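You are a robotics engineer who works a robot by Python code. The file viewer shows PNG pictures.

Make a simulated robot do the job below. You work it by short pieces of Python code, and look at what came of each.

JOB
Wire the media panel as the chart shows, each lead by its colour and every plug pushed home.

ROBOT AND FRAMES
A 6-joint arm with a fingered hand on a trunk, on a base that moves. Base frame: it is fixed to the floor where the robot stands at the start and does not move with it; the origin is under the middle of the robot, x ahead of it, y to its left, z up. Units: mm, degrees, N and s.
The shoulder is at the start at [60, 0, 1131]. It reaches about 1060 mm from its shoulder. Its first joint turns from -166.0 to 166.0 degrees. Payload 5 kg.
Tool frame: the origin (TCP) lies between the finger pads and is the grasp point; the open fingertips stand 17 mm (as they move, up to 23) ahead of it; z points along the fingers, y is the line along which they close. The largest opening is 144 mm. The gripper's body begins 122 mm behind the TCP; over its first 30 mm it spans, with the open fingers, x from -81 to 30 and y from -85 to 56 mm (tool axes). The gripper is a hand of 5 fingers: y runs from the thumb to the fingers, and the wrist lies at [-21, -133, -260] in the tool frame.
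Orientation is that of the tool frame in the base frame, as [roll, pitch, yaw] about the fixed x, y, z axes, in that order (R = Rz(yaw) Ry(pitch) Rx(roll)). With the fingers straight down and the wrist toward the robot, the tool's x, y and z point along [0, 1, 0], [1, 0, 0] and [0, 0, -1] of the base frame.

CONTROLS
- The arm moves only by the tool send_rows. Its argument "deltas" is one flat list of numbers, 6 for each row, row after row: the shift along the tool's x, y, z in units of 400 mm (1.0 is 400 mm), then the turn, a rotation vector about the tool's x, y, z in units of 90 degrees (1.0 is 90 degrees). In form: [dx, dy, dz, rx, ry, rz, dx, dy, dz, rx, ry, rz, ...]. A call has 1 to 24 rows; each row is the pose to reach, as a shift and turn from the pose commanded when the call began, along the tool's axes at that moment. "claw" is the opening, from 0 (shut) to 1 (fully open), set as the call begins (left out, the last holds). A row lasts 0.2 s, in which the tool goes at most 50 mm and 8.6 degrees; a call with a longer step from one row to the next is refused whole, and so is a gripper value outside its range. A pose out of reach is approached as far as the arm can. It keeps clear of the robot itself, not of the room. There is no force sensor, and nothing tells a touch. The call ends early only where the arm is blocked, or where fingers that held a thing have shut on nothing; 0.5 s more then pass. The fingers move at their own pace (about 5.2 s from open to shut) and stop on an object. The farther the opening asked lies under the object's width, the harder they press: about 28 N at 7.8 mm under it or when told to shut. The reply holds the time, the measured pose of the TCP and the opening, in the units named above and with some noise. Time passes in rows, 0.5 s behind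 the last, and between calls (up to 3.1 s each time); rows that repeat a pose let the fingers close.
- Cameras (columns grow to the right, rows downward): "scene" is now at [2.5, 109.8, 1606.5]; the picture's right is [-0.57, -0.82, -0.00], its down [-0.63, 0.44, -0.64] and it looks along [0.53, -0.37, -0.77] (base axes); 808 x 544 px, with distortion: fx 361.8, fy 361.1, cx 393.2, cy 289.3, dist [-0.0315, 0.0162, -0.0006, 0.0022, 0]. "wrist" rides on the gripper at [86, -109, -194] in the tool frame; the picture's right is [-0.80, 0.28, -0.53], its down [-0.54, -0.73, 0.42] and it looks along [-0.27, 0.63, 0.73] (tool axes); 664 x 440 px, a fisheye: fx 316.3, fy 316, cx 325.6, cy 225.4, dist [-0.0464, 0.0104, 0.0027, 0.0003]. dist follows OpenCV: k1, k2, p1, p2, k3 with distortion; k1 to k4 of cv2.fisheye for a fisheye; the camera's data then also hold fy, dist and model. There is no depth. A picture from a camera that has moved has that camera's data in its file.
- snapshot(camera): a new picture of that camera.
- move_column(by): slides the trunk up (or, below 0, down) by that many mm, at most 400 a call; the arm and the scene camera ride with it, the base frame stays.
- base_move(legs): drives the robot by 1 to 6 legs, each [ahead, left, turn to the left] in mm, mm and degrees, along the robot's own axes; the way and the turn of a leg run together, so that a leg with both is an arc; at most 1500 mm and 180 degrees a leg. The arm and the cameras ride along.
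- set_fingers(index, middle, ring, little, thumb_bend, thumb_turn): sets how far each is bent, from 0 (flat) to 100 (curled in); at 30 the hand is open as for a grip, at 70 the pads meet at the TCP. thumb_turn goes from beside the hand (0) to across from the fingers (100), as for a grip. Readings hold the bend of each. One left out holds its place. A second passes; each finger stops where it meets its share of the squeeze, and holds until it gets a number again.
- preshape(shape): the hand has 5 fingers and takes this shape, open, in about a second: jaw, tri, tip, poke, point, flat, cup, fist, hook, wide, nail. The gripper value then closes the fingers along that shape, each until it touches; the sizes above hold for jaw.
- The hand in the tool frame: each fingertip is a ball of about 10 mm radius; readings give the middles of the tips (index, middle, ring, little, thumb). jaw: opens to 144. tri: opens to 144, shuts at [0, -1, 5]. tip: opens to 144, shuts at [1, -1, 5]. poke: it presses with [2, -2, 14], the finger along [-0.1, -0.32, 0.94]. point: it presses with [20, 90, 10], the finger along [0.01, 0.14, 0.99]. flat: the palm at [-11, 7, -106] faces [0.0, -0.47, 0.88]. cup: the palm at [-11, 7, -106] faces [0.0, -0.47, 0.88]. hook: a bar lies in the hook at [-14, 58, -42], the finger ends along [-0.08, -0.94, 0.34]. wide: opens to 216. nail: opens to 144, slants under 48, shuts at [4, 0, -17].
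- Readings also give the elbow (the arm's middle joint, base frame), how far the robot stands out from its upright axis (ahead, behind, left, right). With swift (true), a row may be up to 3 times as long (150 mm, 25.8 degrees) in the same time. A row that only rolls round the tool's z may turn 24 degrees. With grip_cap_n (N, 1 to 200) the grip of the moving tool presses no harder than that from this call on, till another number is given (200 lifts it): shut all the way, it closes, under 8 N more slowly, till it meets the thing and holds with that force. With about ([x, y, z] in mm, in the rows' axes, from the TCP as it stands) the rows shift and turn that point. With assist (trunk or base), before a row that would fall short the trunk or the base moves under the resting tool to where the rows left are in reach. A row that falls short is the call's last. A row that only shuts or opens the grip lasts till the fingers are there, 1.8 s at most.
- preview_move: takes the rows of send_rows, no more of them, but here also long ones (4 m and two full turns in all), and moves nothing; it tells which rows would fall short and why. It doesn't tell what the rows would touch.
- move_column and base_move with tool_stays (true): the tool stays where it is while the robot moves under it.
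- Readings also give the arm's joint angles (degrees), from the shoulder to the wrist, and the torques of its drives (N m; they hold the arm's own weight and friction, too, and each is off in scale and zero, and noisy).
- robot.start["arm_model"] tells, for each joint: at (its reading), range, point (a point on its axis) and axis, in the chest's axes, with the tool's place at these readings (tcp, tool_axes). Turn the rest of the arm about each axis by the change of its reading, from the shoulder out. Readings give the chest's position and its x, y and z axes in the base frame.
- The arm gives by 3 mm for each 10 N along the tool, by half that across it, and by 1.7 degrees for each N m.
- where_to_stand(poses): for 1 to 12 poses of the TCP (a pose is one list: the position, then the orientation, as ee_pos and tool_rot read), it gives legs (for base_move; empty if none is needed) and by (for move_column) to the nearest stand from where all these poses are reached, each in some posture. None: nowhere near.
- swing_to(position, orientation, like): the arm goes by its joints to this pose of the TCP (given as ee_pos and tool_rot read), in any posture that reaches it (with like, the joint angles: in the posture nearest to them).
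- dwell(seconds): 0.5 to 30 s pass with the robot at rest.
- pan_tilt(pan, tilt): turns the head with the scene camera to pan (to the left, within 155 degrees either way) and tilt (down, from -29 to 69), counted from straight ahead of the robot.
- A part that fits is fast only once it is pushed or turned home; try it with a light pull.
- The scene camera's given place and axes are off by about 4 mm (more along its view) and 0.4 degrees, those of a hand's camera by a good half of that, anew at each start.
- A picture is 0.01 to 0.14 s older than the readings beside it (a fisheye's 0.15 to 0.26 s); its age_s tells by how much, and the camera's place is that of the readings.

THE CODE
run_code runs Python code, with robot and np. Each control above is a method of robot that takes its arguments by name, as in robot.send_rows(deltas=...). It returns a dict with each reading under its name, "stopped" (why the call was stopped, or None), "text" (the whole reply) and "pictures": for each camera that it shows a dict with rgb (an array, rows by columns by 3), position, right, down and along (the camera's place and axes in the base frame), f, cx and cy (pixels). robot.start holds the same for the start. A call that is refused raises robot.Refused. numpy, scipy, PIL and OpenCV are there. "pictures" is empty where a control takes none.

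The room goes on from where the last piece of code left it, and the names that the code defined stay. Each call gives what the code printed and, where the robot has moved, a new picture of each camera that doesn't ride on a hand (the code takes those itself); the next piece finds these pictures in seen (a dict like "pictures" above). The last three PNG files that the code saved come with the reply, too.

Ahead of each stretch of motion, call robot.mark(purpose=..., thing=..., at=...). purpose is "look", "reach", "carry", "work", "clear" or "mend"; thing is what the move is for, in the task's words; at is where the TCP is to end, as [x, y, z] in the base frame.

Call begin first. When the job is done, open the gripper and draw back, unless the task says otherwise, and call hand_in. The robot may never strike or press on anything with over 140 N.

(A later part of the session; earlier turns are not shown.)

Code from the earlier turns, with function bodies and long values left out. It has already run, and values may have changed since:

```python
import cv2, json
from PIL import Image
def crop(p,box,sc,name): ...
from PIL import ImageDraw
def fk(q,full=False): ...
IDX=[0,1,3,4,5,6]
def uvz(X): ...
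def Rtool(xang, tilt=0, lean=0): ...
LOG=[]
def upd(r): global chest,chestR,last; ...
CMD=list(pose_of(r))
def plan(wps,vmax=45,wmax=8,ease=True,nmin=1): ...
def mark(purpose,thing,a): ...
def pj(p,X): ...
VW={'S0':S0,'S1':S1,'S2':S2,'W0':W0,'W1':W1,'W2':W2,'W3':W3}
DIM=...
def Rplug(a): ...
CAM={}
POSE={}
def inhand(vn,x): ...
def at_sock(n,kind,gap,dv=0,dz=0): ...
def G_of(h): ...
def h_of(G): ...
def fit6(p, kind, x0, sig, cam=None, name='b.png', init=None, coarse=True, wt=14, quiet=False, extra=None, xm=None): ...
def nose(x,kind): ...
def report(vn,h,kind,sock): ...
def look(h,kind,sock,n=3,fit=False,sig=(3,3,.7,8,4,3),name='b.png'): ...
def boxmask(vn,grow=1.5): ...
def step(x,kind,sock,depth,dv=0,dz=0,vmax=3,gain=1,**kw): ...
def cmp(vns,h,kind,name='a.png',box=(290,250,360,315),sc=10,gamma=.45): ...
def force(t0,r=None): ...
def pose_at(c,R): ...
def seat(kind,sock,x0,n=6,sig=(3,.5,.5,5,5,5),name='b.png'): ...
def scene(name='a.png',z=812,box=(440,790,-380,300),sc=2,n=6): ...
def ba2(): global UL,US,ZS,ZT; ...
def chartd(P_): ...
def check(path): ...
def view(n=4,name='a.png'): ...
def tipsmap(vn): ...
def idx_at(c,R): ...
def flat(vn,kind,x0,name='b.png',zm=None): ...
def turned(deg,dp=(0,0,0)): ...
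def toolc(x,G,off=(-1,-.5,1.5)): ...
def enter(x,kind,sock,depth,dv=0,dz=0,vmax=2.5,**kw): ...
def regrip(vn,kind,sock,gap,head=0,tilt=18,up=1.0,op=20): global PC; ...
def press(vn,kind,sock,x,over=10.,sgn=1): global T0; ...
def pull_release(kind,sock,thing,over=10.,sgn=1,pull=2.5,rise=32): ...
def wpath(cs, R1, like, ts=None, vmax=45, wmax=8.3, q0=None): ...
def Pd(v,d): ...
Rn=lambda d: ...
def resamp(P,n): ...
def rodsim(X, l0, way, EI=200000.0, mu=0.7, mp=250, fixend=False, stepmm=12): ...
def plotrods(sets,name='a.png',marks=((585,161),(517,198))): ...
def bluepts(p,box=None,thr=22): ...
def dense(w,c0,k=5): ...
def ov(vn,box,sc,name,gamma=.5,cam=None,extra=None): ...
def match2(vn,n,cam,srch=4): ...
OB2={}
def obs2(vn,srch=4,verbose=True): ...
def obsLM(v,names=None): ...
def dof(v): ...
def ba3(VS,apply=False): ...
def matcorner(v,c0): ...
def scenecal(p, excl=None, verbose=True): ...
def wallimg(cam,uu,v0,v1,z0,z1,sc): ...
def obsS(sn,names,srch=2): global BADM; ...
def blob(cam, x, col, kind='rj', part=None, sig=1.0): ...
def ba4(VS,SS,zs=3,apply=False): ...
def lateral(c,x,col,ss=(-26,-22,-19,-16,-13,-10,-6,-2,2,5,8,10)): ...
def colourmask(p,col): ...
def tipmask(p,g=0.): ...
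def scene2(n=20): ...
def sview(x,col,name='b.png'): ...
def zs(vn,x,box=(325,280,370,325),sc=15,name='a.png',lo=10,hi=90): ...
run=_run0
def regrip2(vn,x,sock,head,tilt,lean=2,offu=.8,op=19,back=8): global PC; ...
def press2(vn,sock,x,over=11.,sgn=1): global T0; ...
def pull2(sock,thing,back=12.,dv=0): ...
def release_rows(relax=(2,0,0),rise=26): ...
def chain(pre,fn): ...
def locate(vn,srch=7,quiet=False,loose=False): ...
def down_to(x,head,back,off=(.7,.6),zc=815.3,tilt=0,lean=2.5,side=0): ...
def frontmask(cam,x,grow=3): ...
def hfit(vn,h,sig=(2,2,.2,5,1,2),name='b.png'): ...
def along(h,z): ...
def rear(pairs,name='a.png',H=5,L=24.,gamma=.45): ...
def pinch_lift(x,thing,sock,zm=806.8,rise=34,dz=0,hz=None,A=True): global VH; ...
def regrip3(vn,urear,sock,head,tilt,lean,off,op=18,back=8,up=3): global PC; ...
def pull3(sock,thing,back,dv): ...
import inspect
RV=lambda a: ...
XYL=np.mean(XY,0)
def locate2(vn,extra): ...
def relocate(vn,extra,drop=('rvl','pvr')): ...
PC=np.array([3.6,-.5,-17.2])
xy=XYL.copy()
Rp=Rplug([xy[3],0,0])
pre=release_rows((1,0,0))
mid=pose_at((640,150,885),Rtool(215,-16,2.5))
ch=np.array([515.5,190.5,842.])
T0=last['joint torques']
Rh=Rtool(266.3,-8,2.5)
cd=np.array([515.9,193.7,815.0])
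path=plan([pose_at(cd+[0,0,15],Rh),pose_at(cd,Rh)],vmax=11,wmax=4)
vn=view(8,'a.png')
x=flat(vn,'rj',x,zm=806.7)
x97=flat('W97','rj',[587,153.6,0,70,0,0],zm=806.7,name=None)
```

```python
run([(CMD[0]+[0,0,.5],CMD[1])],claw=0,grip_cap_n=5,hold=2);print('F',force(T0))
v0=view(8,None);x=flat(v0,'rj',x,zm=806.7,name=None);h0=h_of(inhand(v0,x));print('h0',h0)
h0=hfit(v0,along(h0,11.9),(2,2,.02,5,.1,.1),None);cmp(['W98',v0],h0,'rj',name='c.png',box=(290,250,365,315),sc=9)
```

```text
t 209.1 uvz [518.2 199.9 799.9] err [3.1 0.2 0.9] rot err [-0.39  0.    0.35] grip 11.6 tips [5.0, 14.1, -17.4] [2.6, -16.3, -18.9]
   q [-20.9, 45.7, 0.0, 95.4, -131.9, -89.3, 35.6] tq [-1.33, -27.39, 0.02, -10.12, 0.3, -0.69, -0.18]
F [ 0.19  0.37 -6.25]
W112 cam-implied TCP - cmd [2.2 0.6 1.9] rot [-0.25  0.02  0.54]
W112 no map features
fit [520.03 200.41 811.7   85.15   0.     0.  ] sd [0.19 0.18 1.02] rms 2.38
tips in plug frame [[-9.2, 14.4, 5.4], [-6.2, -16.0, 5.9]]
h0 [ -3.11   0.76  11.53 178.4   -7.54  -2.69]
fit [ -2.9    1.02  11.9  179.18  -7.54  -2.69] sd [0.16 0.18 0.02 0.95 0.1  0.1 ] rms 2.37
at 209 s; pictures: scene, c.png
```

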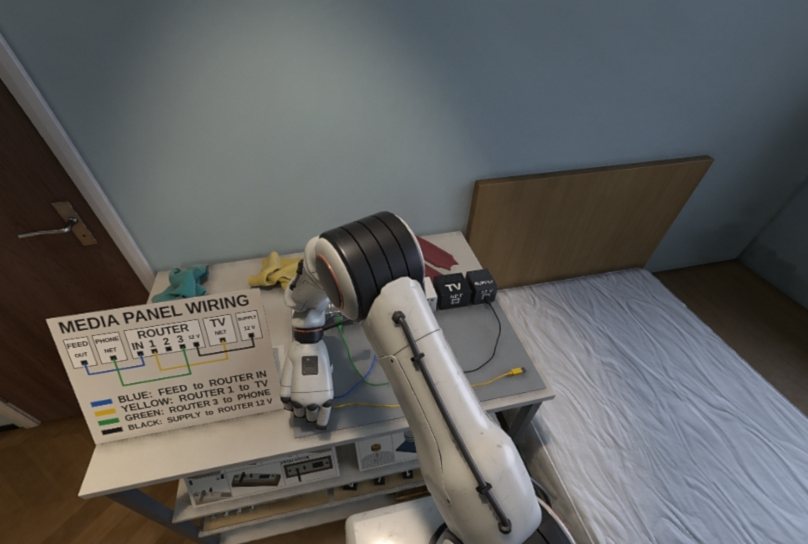

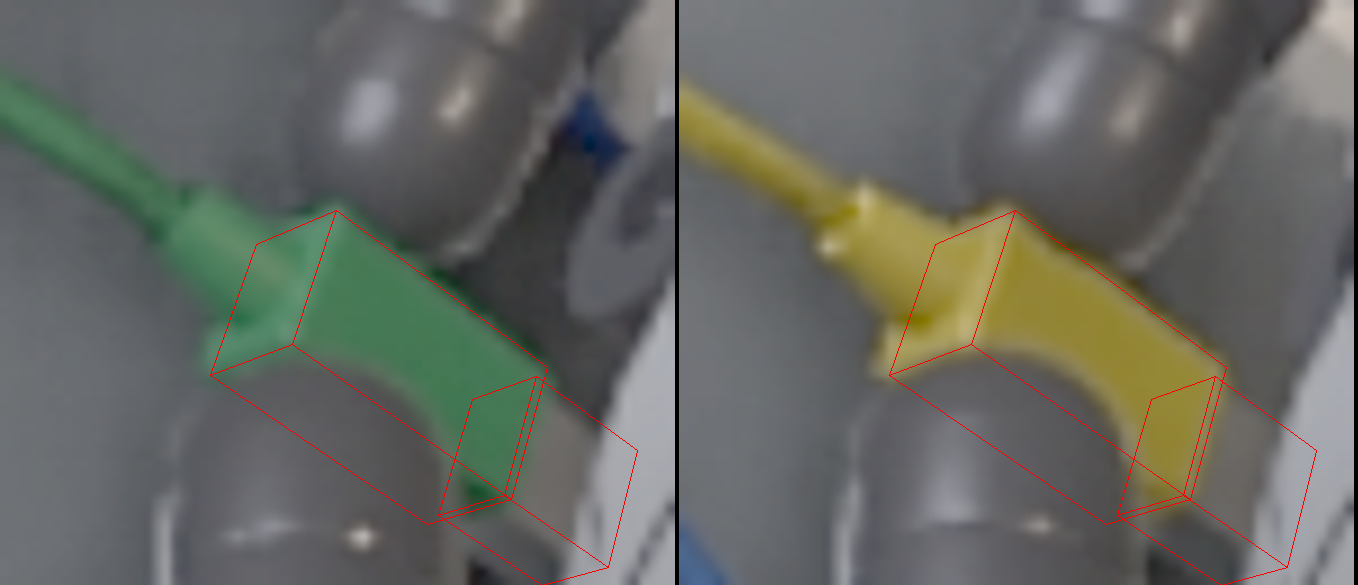

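```python
mark('carry','yellow lead, left plug, to ROUTER 1',toolc(at_sock('1','rj',0),G_of(h0))[0])
run([(CMD[0]+[0,0,z],CMD[1]) for z in(6,14,22,30,34)])
vn=view(8,'a.png');h=hfit(vn,along(h0,11.4),(2,2,.02,5,1,2));print(h);cmp(['W99',vn],h,'rj',name='c.png',box=(290,250,365,315),sc=9);VH=vn
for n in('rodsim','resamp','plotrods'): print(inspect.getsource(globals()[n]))
```

```text
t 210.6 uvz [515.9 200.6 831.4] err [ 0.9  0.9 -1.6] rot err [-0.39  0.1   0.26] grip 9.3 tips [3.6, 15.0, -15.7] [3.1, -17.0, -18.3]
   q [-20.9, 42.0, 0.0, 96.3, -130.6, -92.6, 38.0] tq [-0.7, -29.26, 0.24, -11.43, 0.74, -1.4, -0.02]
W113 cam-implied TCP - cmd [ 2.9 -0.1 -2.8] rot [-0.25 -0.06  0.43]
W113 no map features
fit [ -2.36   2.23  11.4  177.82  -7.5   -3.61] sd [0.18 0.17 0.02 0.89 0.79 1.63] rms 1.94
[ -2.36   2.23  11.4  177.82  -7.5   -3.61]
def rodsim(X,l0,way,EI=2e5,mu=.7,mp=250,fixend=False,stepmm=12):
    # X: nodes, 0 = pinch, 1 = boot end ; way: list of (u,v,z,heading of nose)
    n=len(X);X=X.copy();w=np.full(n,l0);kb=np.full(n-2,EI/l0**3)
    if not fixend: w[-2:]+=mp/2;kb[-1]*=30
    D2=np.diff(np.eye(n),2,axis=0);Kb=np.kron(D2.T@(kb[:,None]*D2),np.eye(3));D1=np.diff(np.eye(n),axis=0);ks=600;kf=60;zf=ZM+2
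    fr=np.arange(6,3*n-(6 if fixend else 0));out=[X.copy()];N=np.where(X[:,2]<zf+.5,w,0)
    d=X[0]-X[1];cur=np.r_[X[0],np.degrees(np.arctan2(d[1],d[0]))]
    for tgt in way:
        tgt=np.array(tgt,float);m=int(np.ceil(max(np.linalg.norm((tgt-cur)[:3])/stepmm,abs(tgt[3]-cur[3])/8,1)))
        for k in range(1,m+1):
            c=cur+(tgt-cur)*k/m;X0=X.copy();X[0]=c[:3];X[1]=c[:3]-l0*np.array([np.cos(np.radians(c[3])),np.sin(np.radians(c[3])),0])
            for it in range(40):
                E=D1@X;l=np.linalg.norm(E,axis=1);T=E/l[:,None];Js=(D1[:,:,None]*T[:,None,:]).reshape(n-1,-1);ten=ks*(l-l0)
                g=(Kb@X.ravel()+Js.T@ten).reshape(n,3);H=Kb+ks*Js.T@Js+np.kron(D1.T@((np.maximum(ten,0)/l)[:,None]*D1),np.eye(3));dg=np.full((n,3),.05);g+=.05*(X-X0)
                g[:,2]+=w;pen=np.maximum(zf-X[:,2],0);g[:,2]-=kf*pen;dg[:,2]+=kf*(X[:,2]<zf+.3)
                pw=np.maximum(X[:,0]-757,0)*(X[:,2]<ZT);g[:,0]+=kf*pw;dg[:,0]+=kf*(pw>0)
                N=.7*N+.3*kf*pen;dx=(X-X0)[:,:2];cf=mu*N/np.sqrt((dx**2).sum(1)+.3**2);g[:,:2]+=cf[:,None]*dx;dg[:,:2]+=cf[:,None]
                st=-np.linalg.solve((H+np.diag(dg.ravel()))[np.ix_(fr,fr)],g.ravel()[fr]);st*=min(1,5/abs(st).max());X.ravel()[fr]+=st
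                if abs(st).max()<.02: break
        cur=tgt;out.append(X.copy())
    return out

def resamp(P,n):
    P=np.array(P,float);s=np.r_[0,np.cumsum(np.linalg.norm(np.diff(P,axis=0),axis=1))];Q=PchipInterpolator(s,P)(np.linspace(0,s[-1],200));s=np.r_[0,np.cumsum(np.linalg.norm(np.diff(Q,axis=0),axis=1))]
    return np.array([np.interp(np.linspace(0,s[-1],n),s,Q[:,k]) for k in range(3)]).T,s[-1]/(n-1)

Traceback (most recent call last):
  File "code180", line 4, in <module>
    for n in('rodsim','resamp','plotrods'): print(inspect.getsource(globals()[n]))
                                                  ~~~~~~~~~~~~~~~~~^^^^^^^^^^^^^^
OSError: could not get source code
at 211 s; pictures: scene, a.png, b.png, c.png
```

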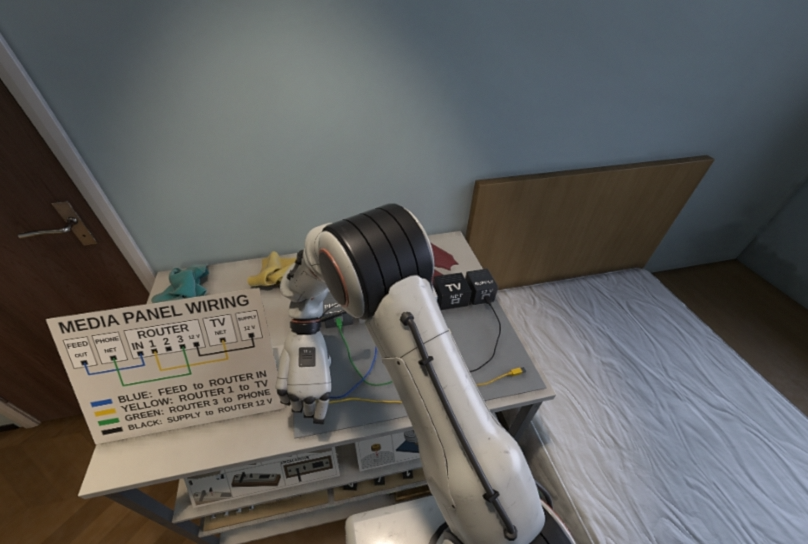

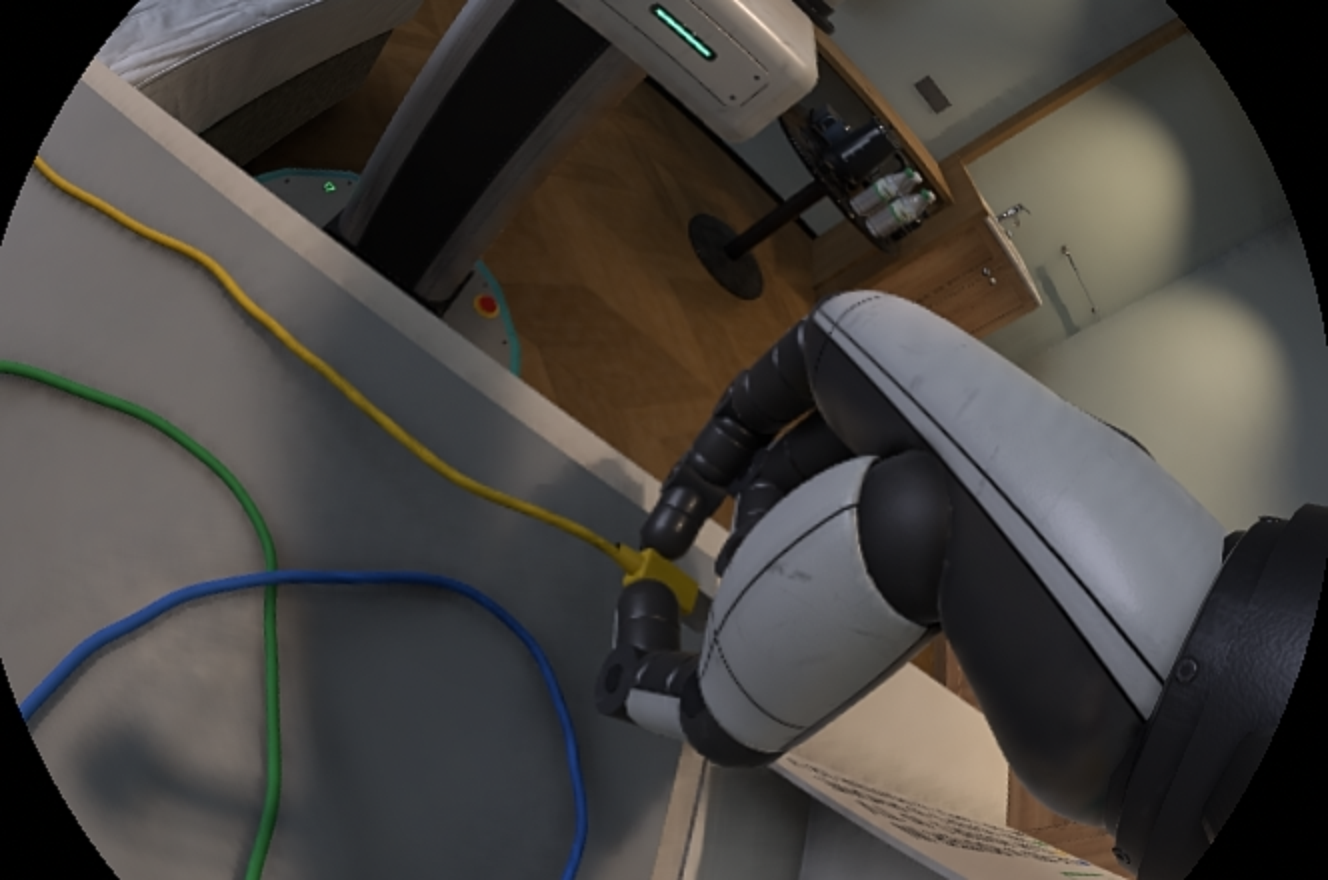

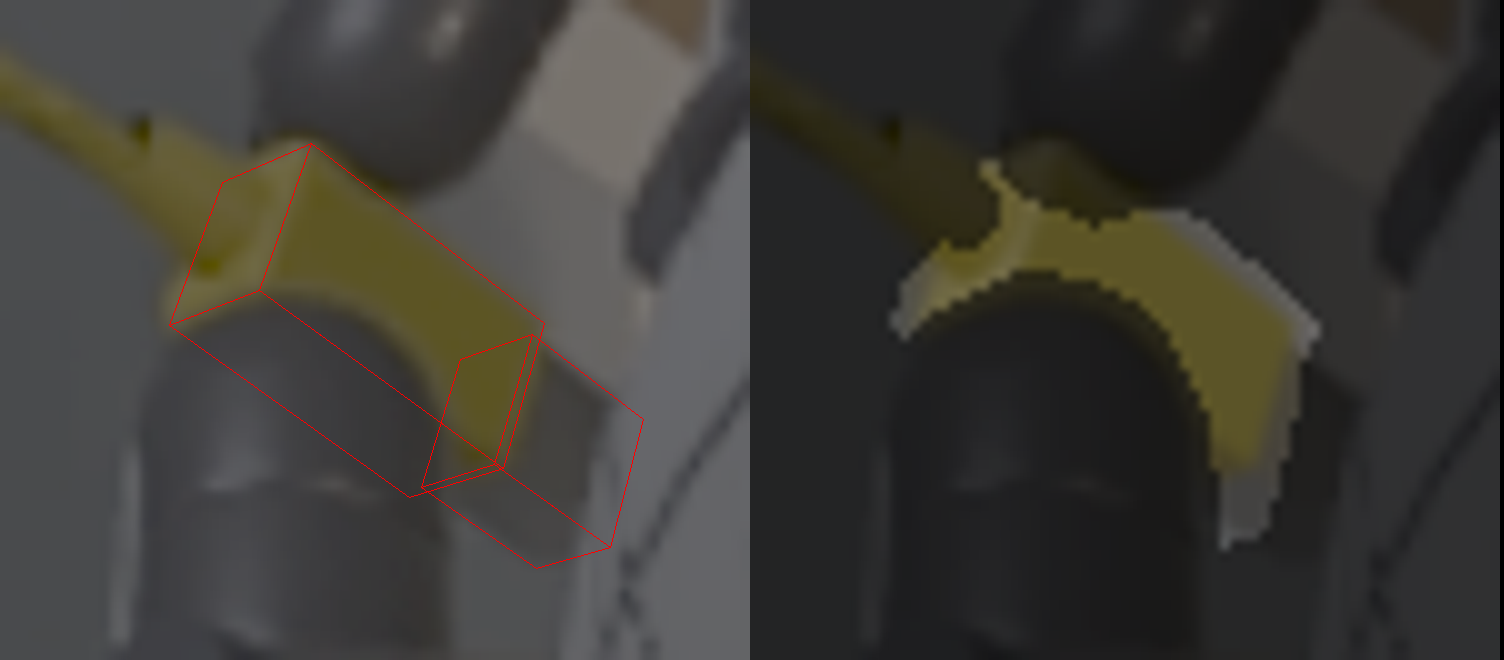

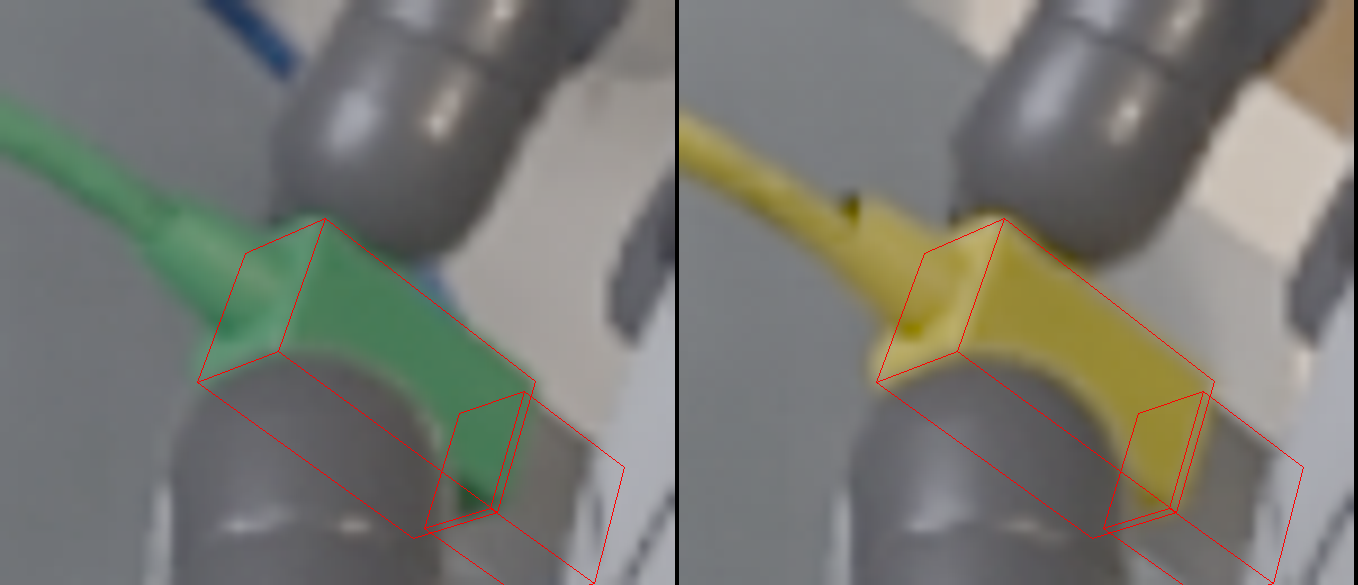

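```python
P=[(518,193,844),(516.5,175,843),(514,140,835),(510,100,822),(498,55,811),(486,0,810),(497,-45,810),(506,-100,810),(500,-170,810),(503,-225,810),(514,-265,810),(518,-290,810),(519,-312,810)]
X,l0=resamp(P,30);print(l0*29)
ways={'direct':[(600,125,890,55),(690,10,870,5),(700,-3,845,0),(735,-3,840,0)],
'uFirst':[(620,170,900,65),(690,90,900,30),(700,0,860,0),(735,-3,840,0)],
'high':[(600,140,960,60),(690,40,930,15),(700,-3,850,0),(735,-3,840,0)],
'turnfirst':[(580,150,890,30),(670,50,885,0),(700,-3,850,0),(735,-3,840,0)]}
im=Image.new('RGB',(1400,800),'white');d=ImageDraw.Draw(im)
for i,(k,wy) in enumerate(ways.items()):
    o=np.array([(i%2)*700,(i//2)*400]);T=lambda A:[tuple(o+[300-a[1],790-a[0]]) for a in A]
    d.line(T([(460,257),(460,-353),(760,-353),(760,257),(460,257)]),fill='gray');d.text(tuple(o+5),k,fill='black')
    d.line(T([(735,-134),(640,-137),(560,-160),(542,-190),(555,-235),(595,-278),(635,-312),(735,-313)]),fill='black');d.line(T([(735,122),(640,108),(565,75),(552,35),(578,-40),(660,-98),(735,-90)]),fill='green');d.line(T([(735,208),(610,211),(548,178),(539,150),(576,84),(650,40),(735,40)]),fill='blue')
    for EI,mp,col in((6e5,100,'orange'),(1.2e6,50,'red')):
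        out=rodsim(X,l0,wy,EI=EI,mu=.6,mp=mp)
        for j,Y in enumerate(out[1:]): d.line(T(Y),fill=col,width=3 if j==len(out)-2 else 1)
        e=out[-1][-1]-out[-1][-2];print(k,EI,out[-1][-1].round(0),np.degrees(np.arctan2(e[1],e[0])).round(0))
im.save('a.png')
```

```text
517.5694570678594
direct 600000.0 [ 520. -319.  809.] -82.0
direct 1200000.0 [ 525. -333.  809.] -73.0
uFirst 600000.0 [ 518. -313.  809.] -83.0
uFirst 1200000.0 [ 518. -320.  809.] -80.0
high 600000.0 [ 519. -315.  809.] -82.0
high 1200000.0 [ 520. -321.  809.] -77.0
turnfirst 600000.0 [ 519. -315.  809.] -83.0
turnfirst 1200000.0 [ 522. -319.  809.] -75.0
at 211 s; pictures: a.png
```

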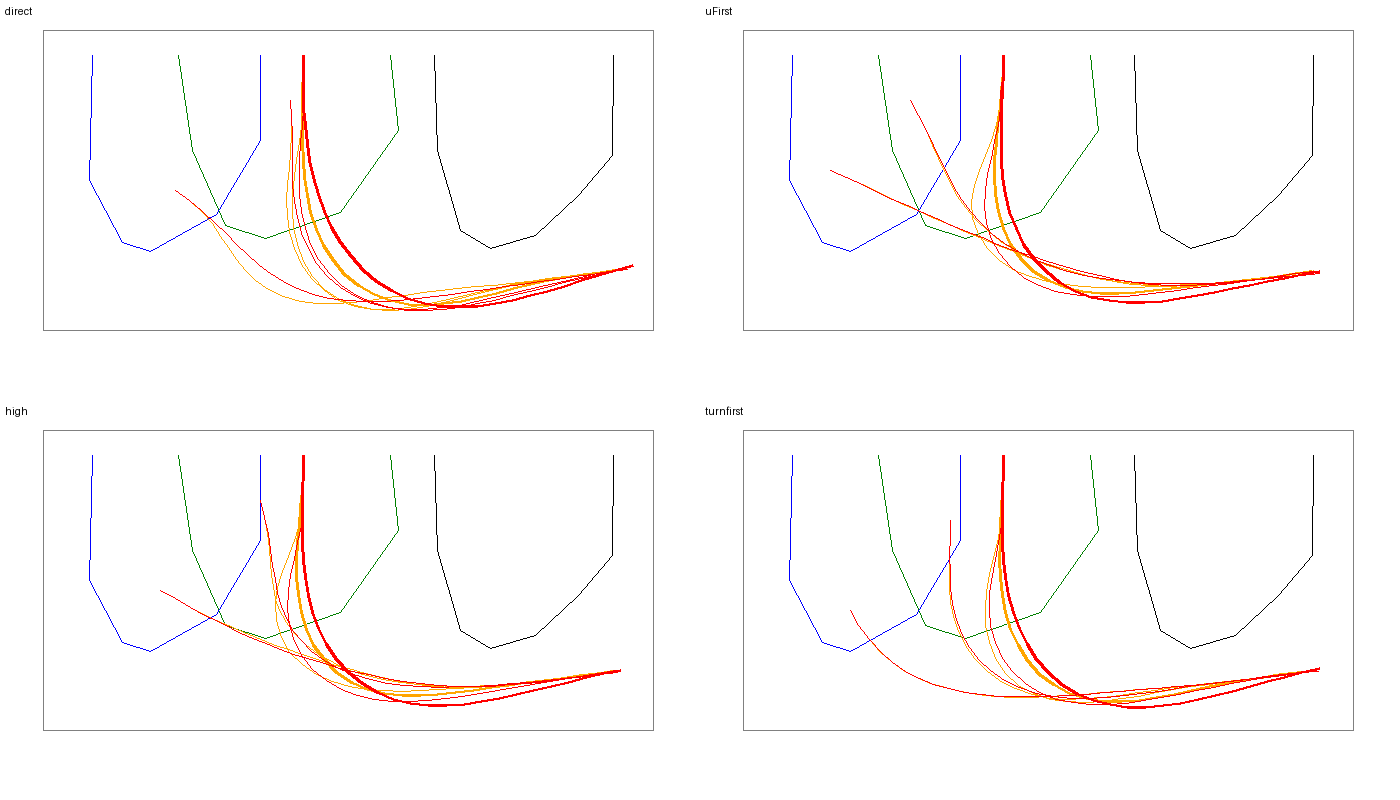

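```python
h=np.array([-2.4,1.8,11.4,178.3,-7.5,-3.9]);Gd=G_of(h);of=(0,1.0,2.2)
wps=[toolc([615,165,890,62,0,0],Gd,of),toolc([683,80,892,27,0,0],Gd,of),toolc([704,4,856,0,0,0],Gd,of),toolc(at_sock('1','rj',9),Gd,of)]
path=plan(wps,vmax=32);assert check(path)<1;print(np.round([uvz(p+R@Gd[0]) for p,R in path]))
run(path,claw=0,grip_cap_n=12,hold=3)
vn,_,x=look(h,'rj','1',n=8);h2=hfit(vn,h,(2,2,.02,5,1,2));x=report(vn,h2,'rj','1');crop(VW[vn],(0,0,664,440),2,'a.png');print([k[1] for k in OB2 if k[0]==vn])
```

```text
rows 15 end q [  12.   46.    0.   89. -111.  -71.   62.] err 0.0 max dq 5.2 min |q6| 70 chart clearance arm/cam/hand [59. 86. 35.]
[[529. 198. 852.]
 [552. 193. 865.]
 [578. 184. 880.]
 [601. 174. 890.]
 [620. 162. 892.]
 [638. 148. 893.]
 [654. 130. 894.]
 [667. 111. 894.]
 [678.  91. 894.]
 [686.  71. 893.]
 [691.  48. 886.]
 [695.  25. 875.]
 [702.   8. 861.]
 [715.   0. 849.]
 [726.  -2. 842.]]
t 214.3 uvz [727.3  -1.5 830.3] err [ 2.3 -1.8  0.1] rot err [-0.01  0.2  -0.1 ] grip 8.5 tips [4.4, 14.4, -16.0] [3.1, -17.0, -18.3]
   q [12.1, 46.5, 0.0, 88.6, -111.1, -70.8, 62.1] tq [-1.18, -33.76, 0.52, -13.4, 1.45, -0.46, -0.12]
W114 cam-implied TCP - cmd [ 2.7 -0.4 -1.2] rot [-0.14 -0.1   0.08]
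W114  map pos [723.75  -1.74 829.41] -cmd [-1.15 -2.04 -0.79] -read [-3.5  -0.23 -0.89  0.04 -0.16  0.83] sd [0.48 0.21 0.35] n 4 med 0.06 []
  nose: depth -10.12 dv -0.72 dz 1.40 ang [ 0.73 -0.03  0.03]
fit [ -1.81   2.36  11.4  177.97  -7.23  -3.65] sd [0.23 0.24 0.02 1.15 0.87 1.78] rms 1.95
  nose: depth -10.67 dv -1.45 dz 1.39 ang [0.38 0.22 0.32]
['T', 'E', 'w3', 'mc']
at 214 s; pictures: scene, b.png, a.png
```

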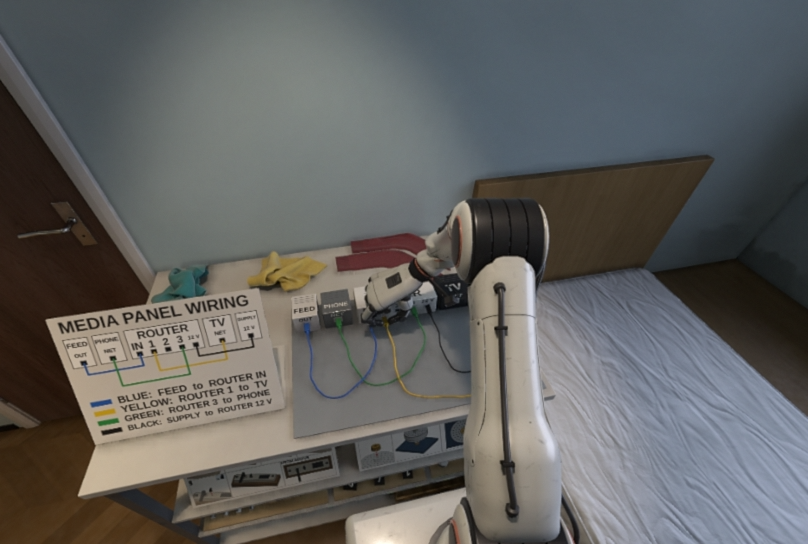

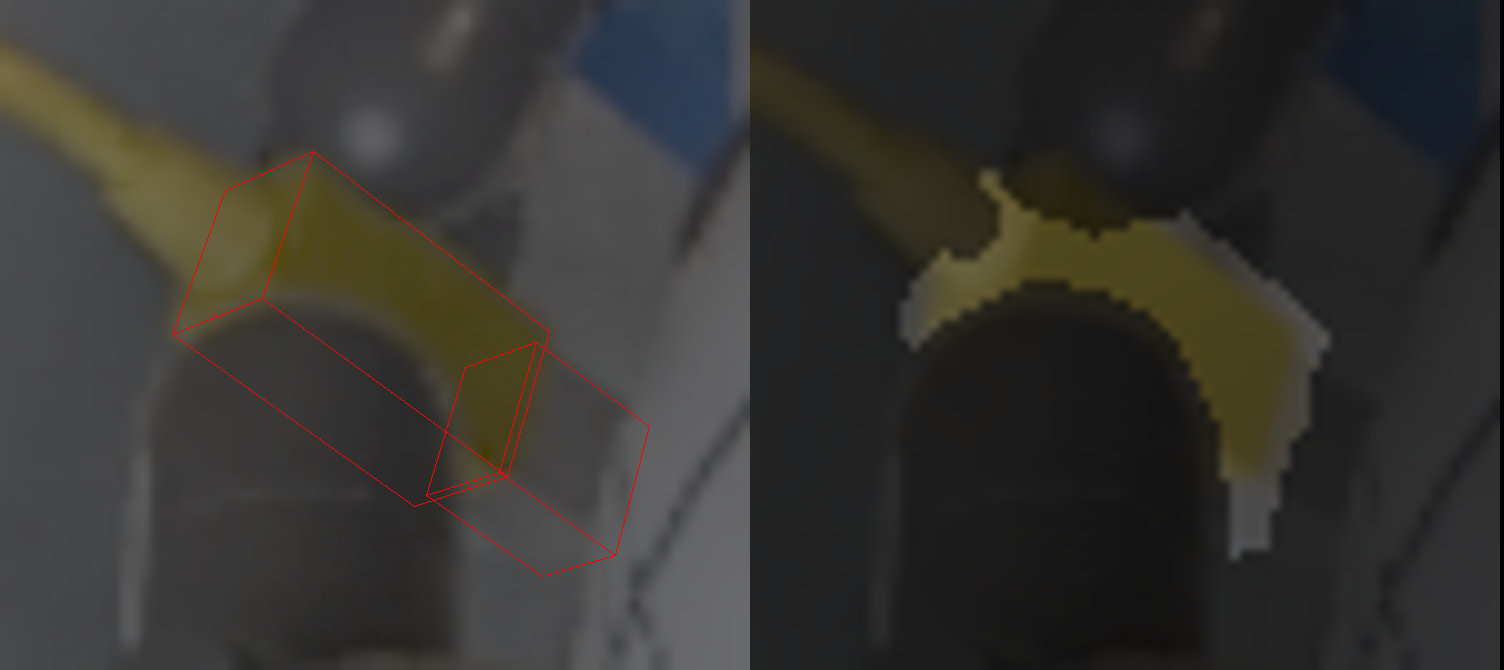

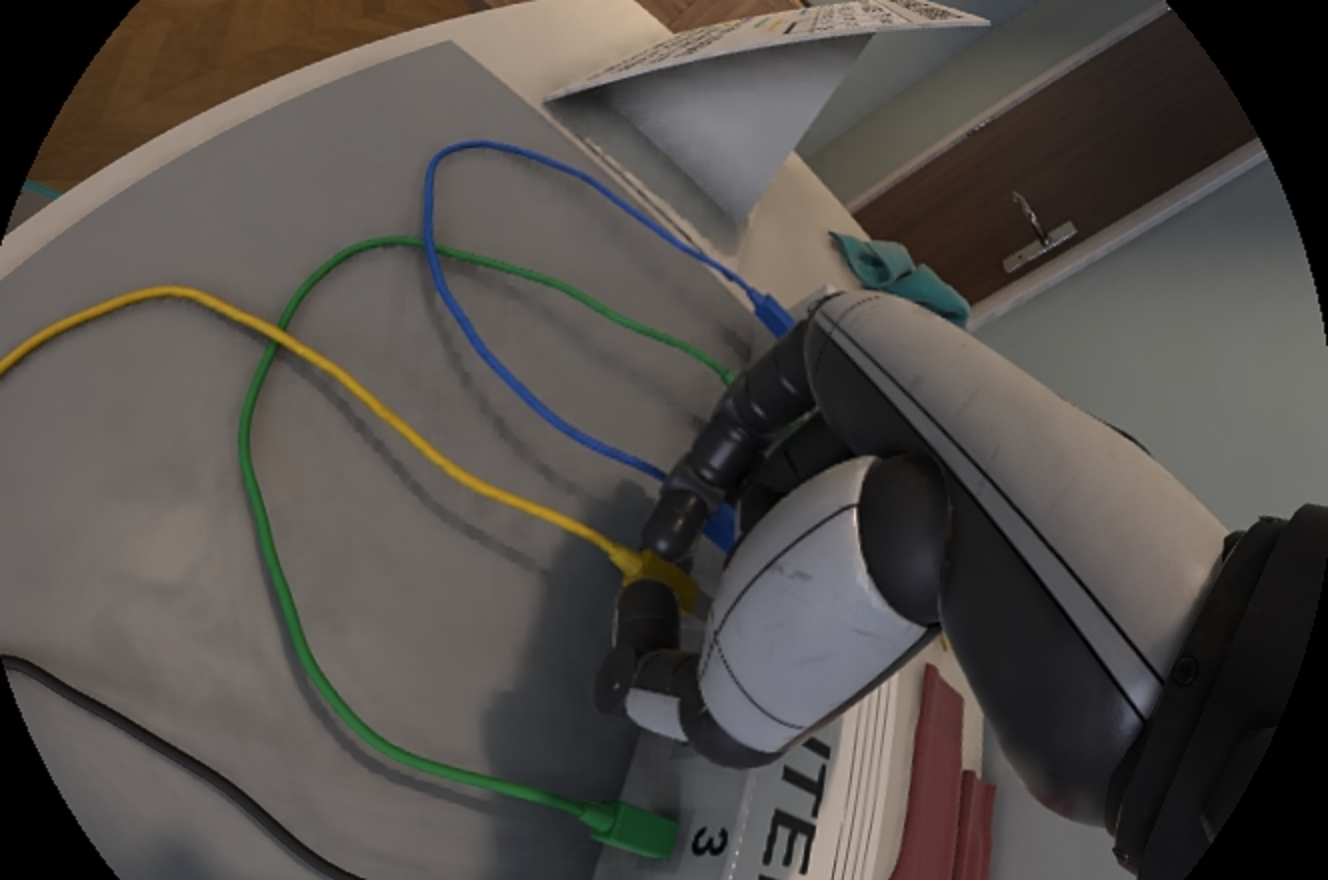

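```python
h=h2;sview(x,'y','c.png')
X3=fit6(VW[vn],'rj',at_sock('3','rj',.3-DIM['rj']['nl']),(3,2,0,0,0,0),cam=CAM[vn],name=None);v114=vn
T0=last['joint torques']
step(x,'rj','1',-1.8,dv=-1.0,dz=.2,vmax=6,hold=2);print('F',force(T0));T0=last['joint torques']
vn,_,x=look(h,'rj','1',n=8);print([k[1] for k in OB2 if k[0]==vn]);h2=hfit(vn,h,(2,2,.02,5,1,2),None);x=report(vn,h2,'rj','1');sview(x,'y');zs(vn,x,box=(310,262,365,322),sc=12,lo=10,hi=120)
fit6(VW[vn],'rj',at_sock('3','rj',.3-DIM['rj']['nl']),(3,2,0,0,0,0),cam=CAM[vn],name=None)
rear([(v114,'3'),(vn,'3'),(v114,'FEED'),(vn,'FEED')],'c.png')
```

```text
[[1.44 1.49 1.42 0.72 1.12 1.44]
 [1.64 1.81 1.98 0.28 1.23 1.61]]
fit [746.1  -91.44 839.48   0.     0.     0.  ] sd [0.21 0.11] rms 1.72
step [ 8.87  0.45 -1.19]
t 215.6 uvz [734.1   1.9 828.1] err [ 0.3  1.2 -0.9] rot err [0.09 0.1  0.21] grip 8.5 tips [4.7, 13.1, -16.3] [3.1, -17.0, -18.3]
   q [11.8, 47.7, 0.0, 86.7, -111.1, -71.4, 62.9] tq [-0.92, -34.0, 0.12, -15.37, 1.92, 0.28, -0.15]
F [ 3.46 -0.18 -0.29]
W115 cam-implied TCP - cmd [ 0.8  0.7 -2. ] rot [-0.08 -0.18  0.32]
W115  map pos [731.89   0.34 828.08] -cmd [-1.89 -0.4  -0.93] -read [-2.21 -1.59 -0.02  0.01 -0.24  0.8 ] sd [0.42 0.21 0.31] n 4 med 0.05 []
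  nose: depth -2.56 dv 0.74 dz 0.13 ang [0.67 0.39 0.39]
['T', 'E', 'w3', 'mc']
fit [ -1.78   2.21  11.4  178.46  -7.07  -3.86] sd [0.23 0.25 0.02 1.22 0.88 1.78] rms 1.98
  nose: depth -2.60 dv 1.09 dz 0.22 ang [1.14 0.59 0.11]
[[ 1.14  1.15  1.23  0.05  0.49  0.72]
 [ 1.23  1.48  1.65 -0.34  0.44  0.76]]
fit [743.95 -91.44 839.48   0.     0.     0.  ] sd [0.15 0.1 ] rms 2.86
at 216 s; pictures: scene, b.png, a.png, c.png
```

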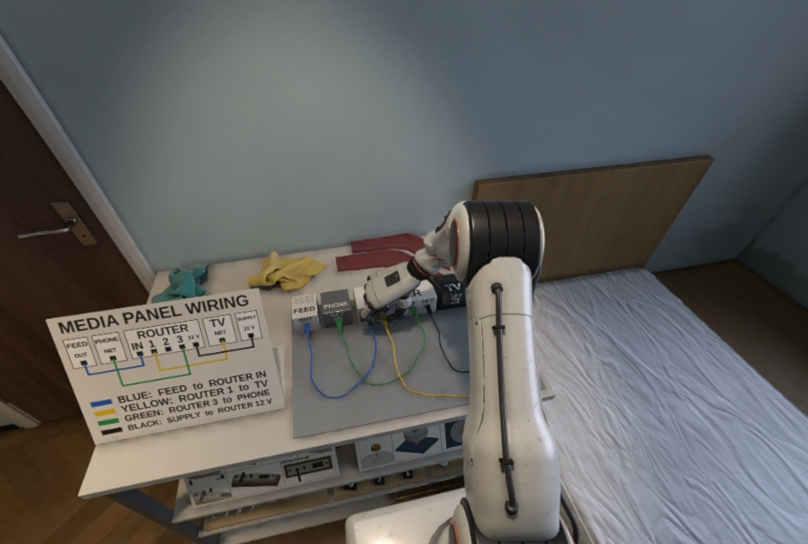

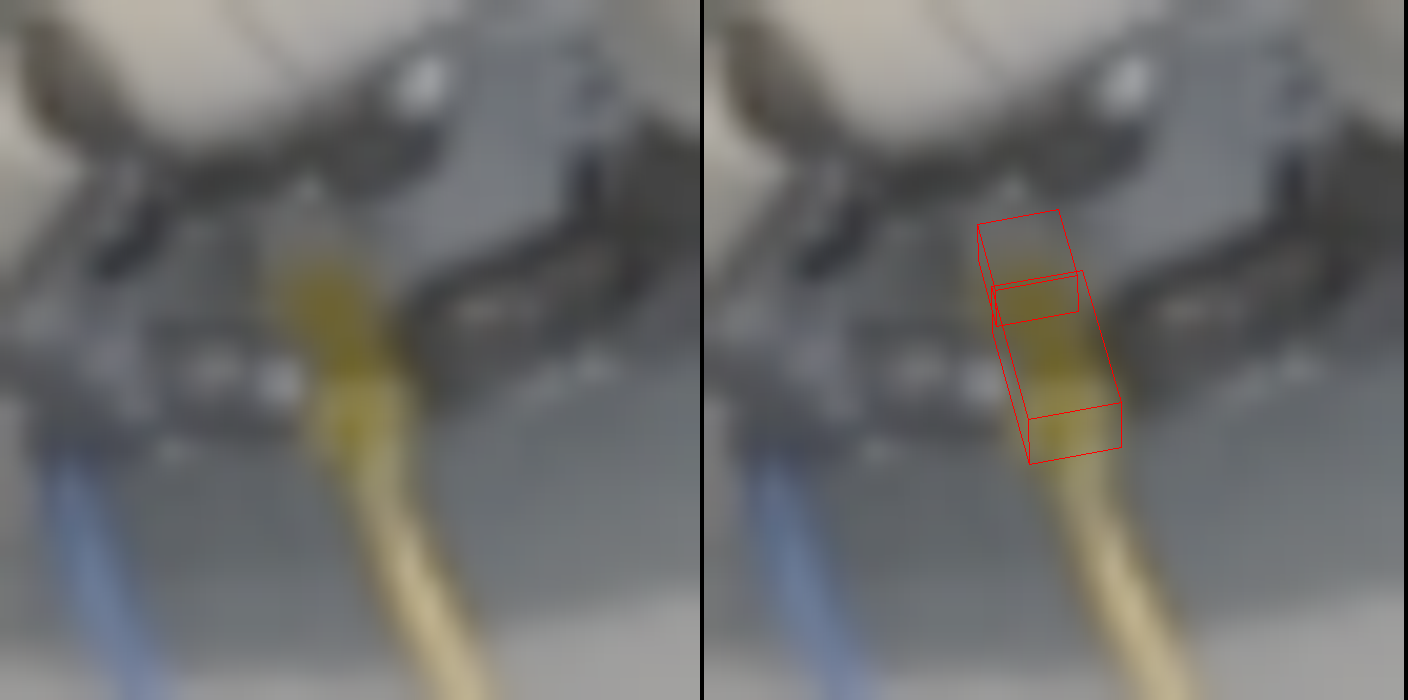

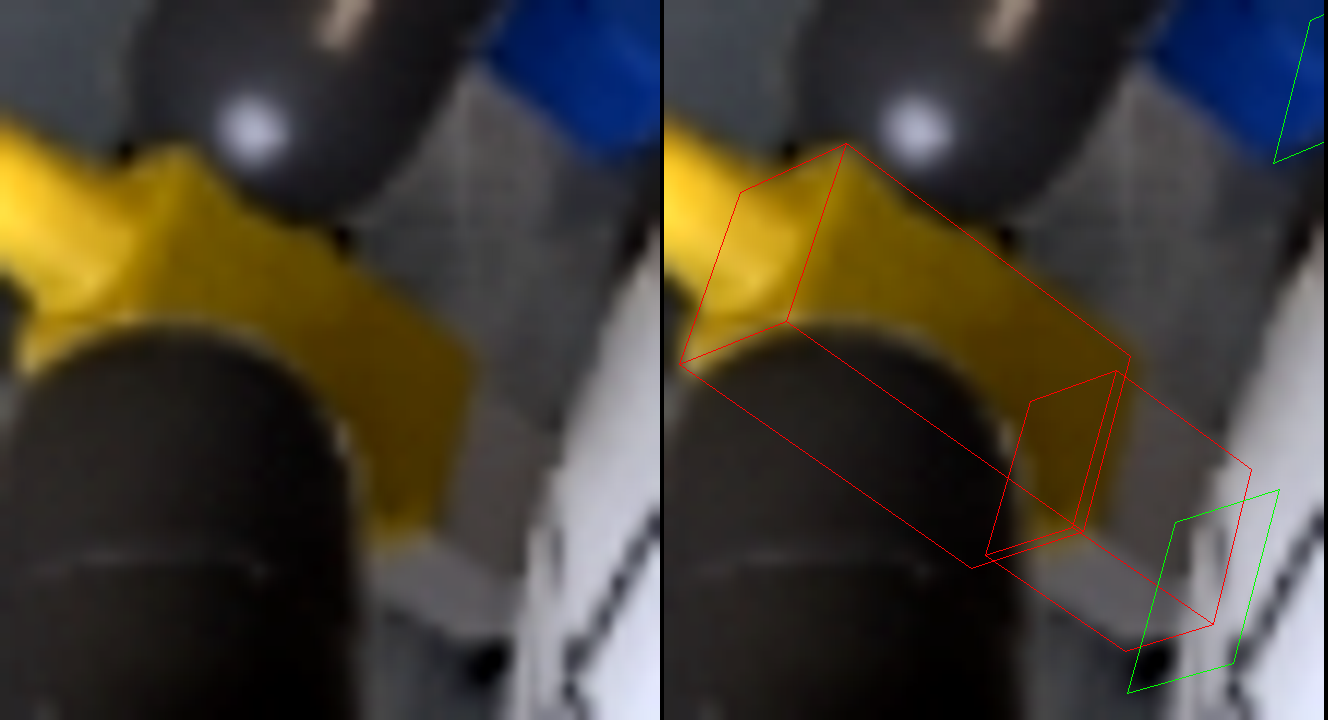

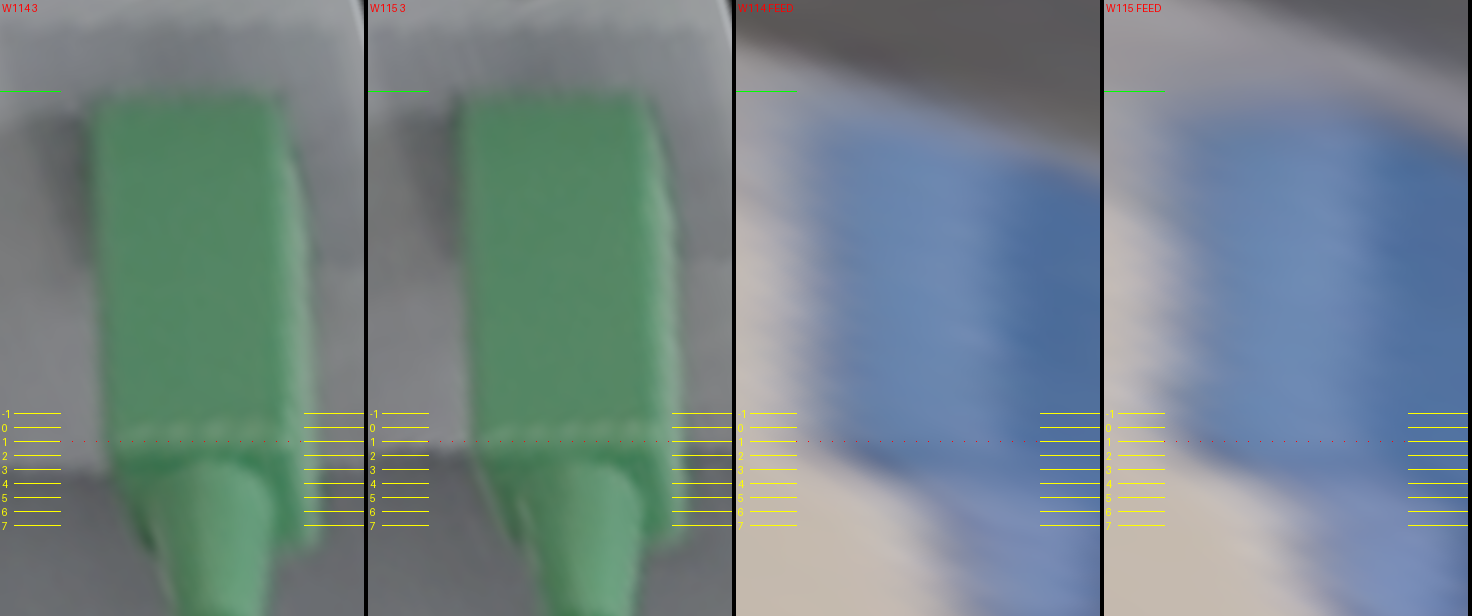

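```python
def forceat(t0,pt,r=None):
    r=r or last;q=np.array(r['joint angles']);g=lambda q:(lambda a:a[0]+a[1]@np.array(pt,float))(fk(q));p0=g(q);J=[]
    for i in IDX:
        q2=q.copy();q2[i]+=.1;J.append(uvz(g(q2)-p0)/np.radians(.1)/1000)
    dt=(np.array(r['joint torques'])-np.array(t0))[IDX];w_=1/np.array([.5,1,.6,.15,.15,.07]);A=np.array(J)*w_[:,None];f=np.linalg.lstsq(A,dt*w_,rcond=None)[0]
    return f,(A@f-dt*w_)
Tf=LOG[-2][2]['joint torques']
for pt in([3.6,0,-12],[-5,40,-16],[-25,45,-45],[-40,50,-60]): print(pt,*forceat(Tf,pt),uvz(POSE[vn][0]+POSE[vn][1]@np.array(pt,float)))
# finger outline on the plane x=4.5 of the tool
p=VW[vn];pm,Rm=POSE[vn];yy,zz=np.meshgrid(np.arange(-70,80,.125),np.arange(-90,10,.125));pts=np.c_[np.full(yy.size,4.5),yy.ravel(),zz.ravel()]@Rm.T+pm;m=pj(CAM[vn],pts).reshape(*yy.shape,2).astype(np.float32)
im=Image.fromarray(cv2.remap((255*(VW['W113']['rgb']/255.)**.5).astype(np.uint8),m[...,0],m[...,1],cv2.INTER_CUBIC));d=ImageDraw.Draw(im)
for y in range(-70,80,10):
    for z in range(-90,10,10): d.ellipse([(y+70)*8-1,(z+90)*8-1,(y+70)*8+1,(z+90)*8+1],fill='yellow')
    d.text(((y+70)*8,0),str(y),fill='yellow')
for z in range(-90,10,10): d.text((0,(z+90)*8),str(z),fill='yellow')
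im.save('a.png');crop(VW[vn],(290,190,400,310),8,'b.png')
```

```text
[3.6, 0, -12] [ 3.25 -0.11  0.15] [-0.22 -0.78  0.54 -0.12 -0.55 -1.67] [726.74  -0.65 839.46]
[-5, 40, -16] [ 3.17 -0.16 -0.12] [ 0.09 -0.58  0.77  0.12  0.19 -0.08] [732.84  39.26 847.2 ]
[-25, 45, -45] [ 3.18 -0.18 -0.03] [ 0.14 -0.54  0.88  0.18  0.08  1.03] [748.59  42.93 878.89]
[-40, 50, -60] [ 3.01 -0.16  0.22] [ 0.12 -0.59  0.96  0.29 -0.27  1.62] [761.23  47.41 896.07]
at 216 s; pictures: a.png, b.png
```

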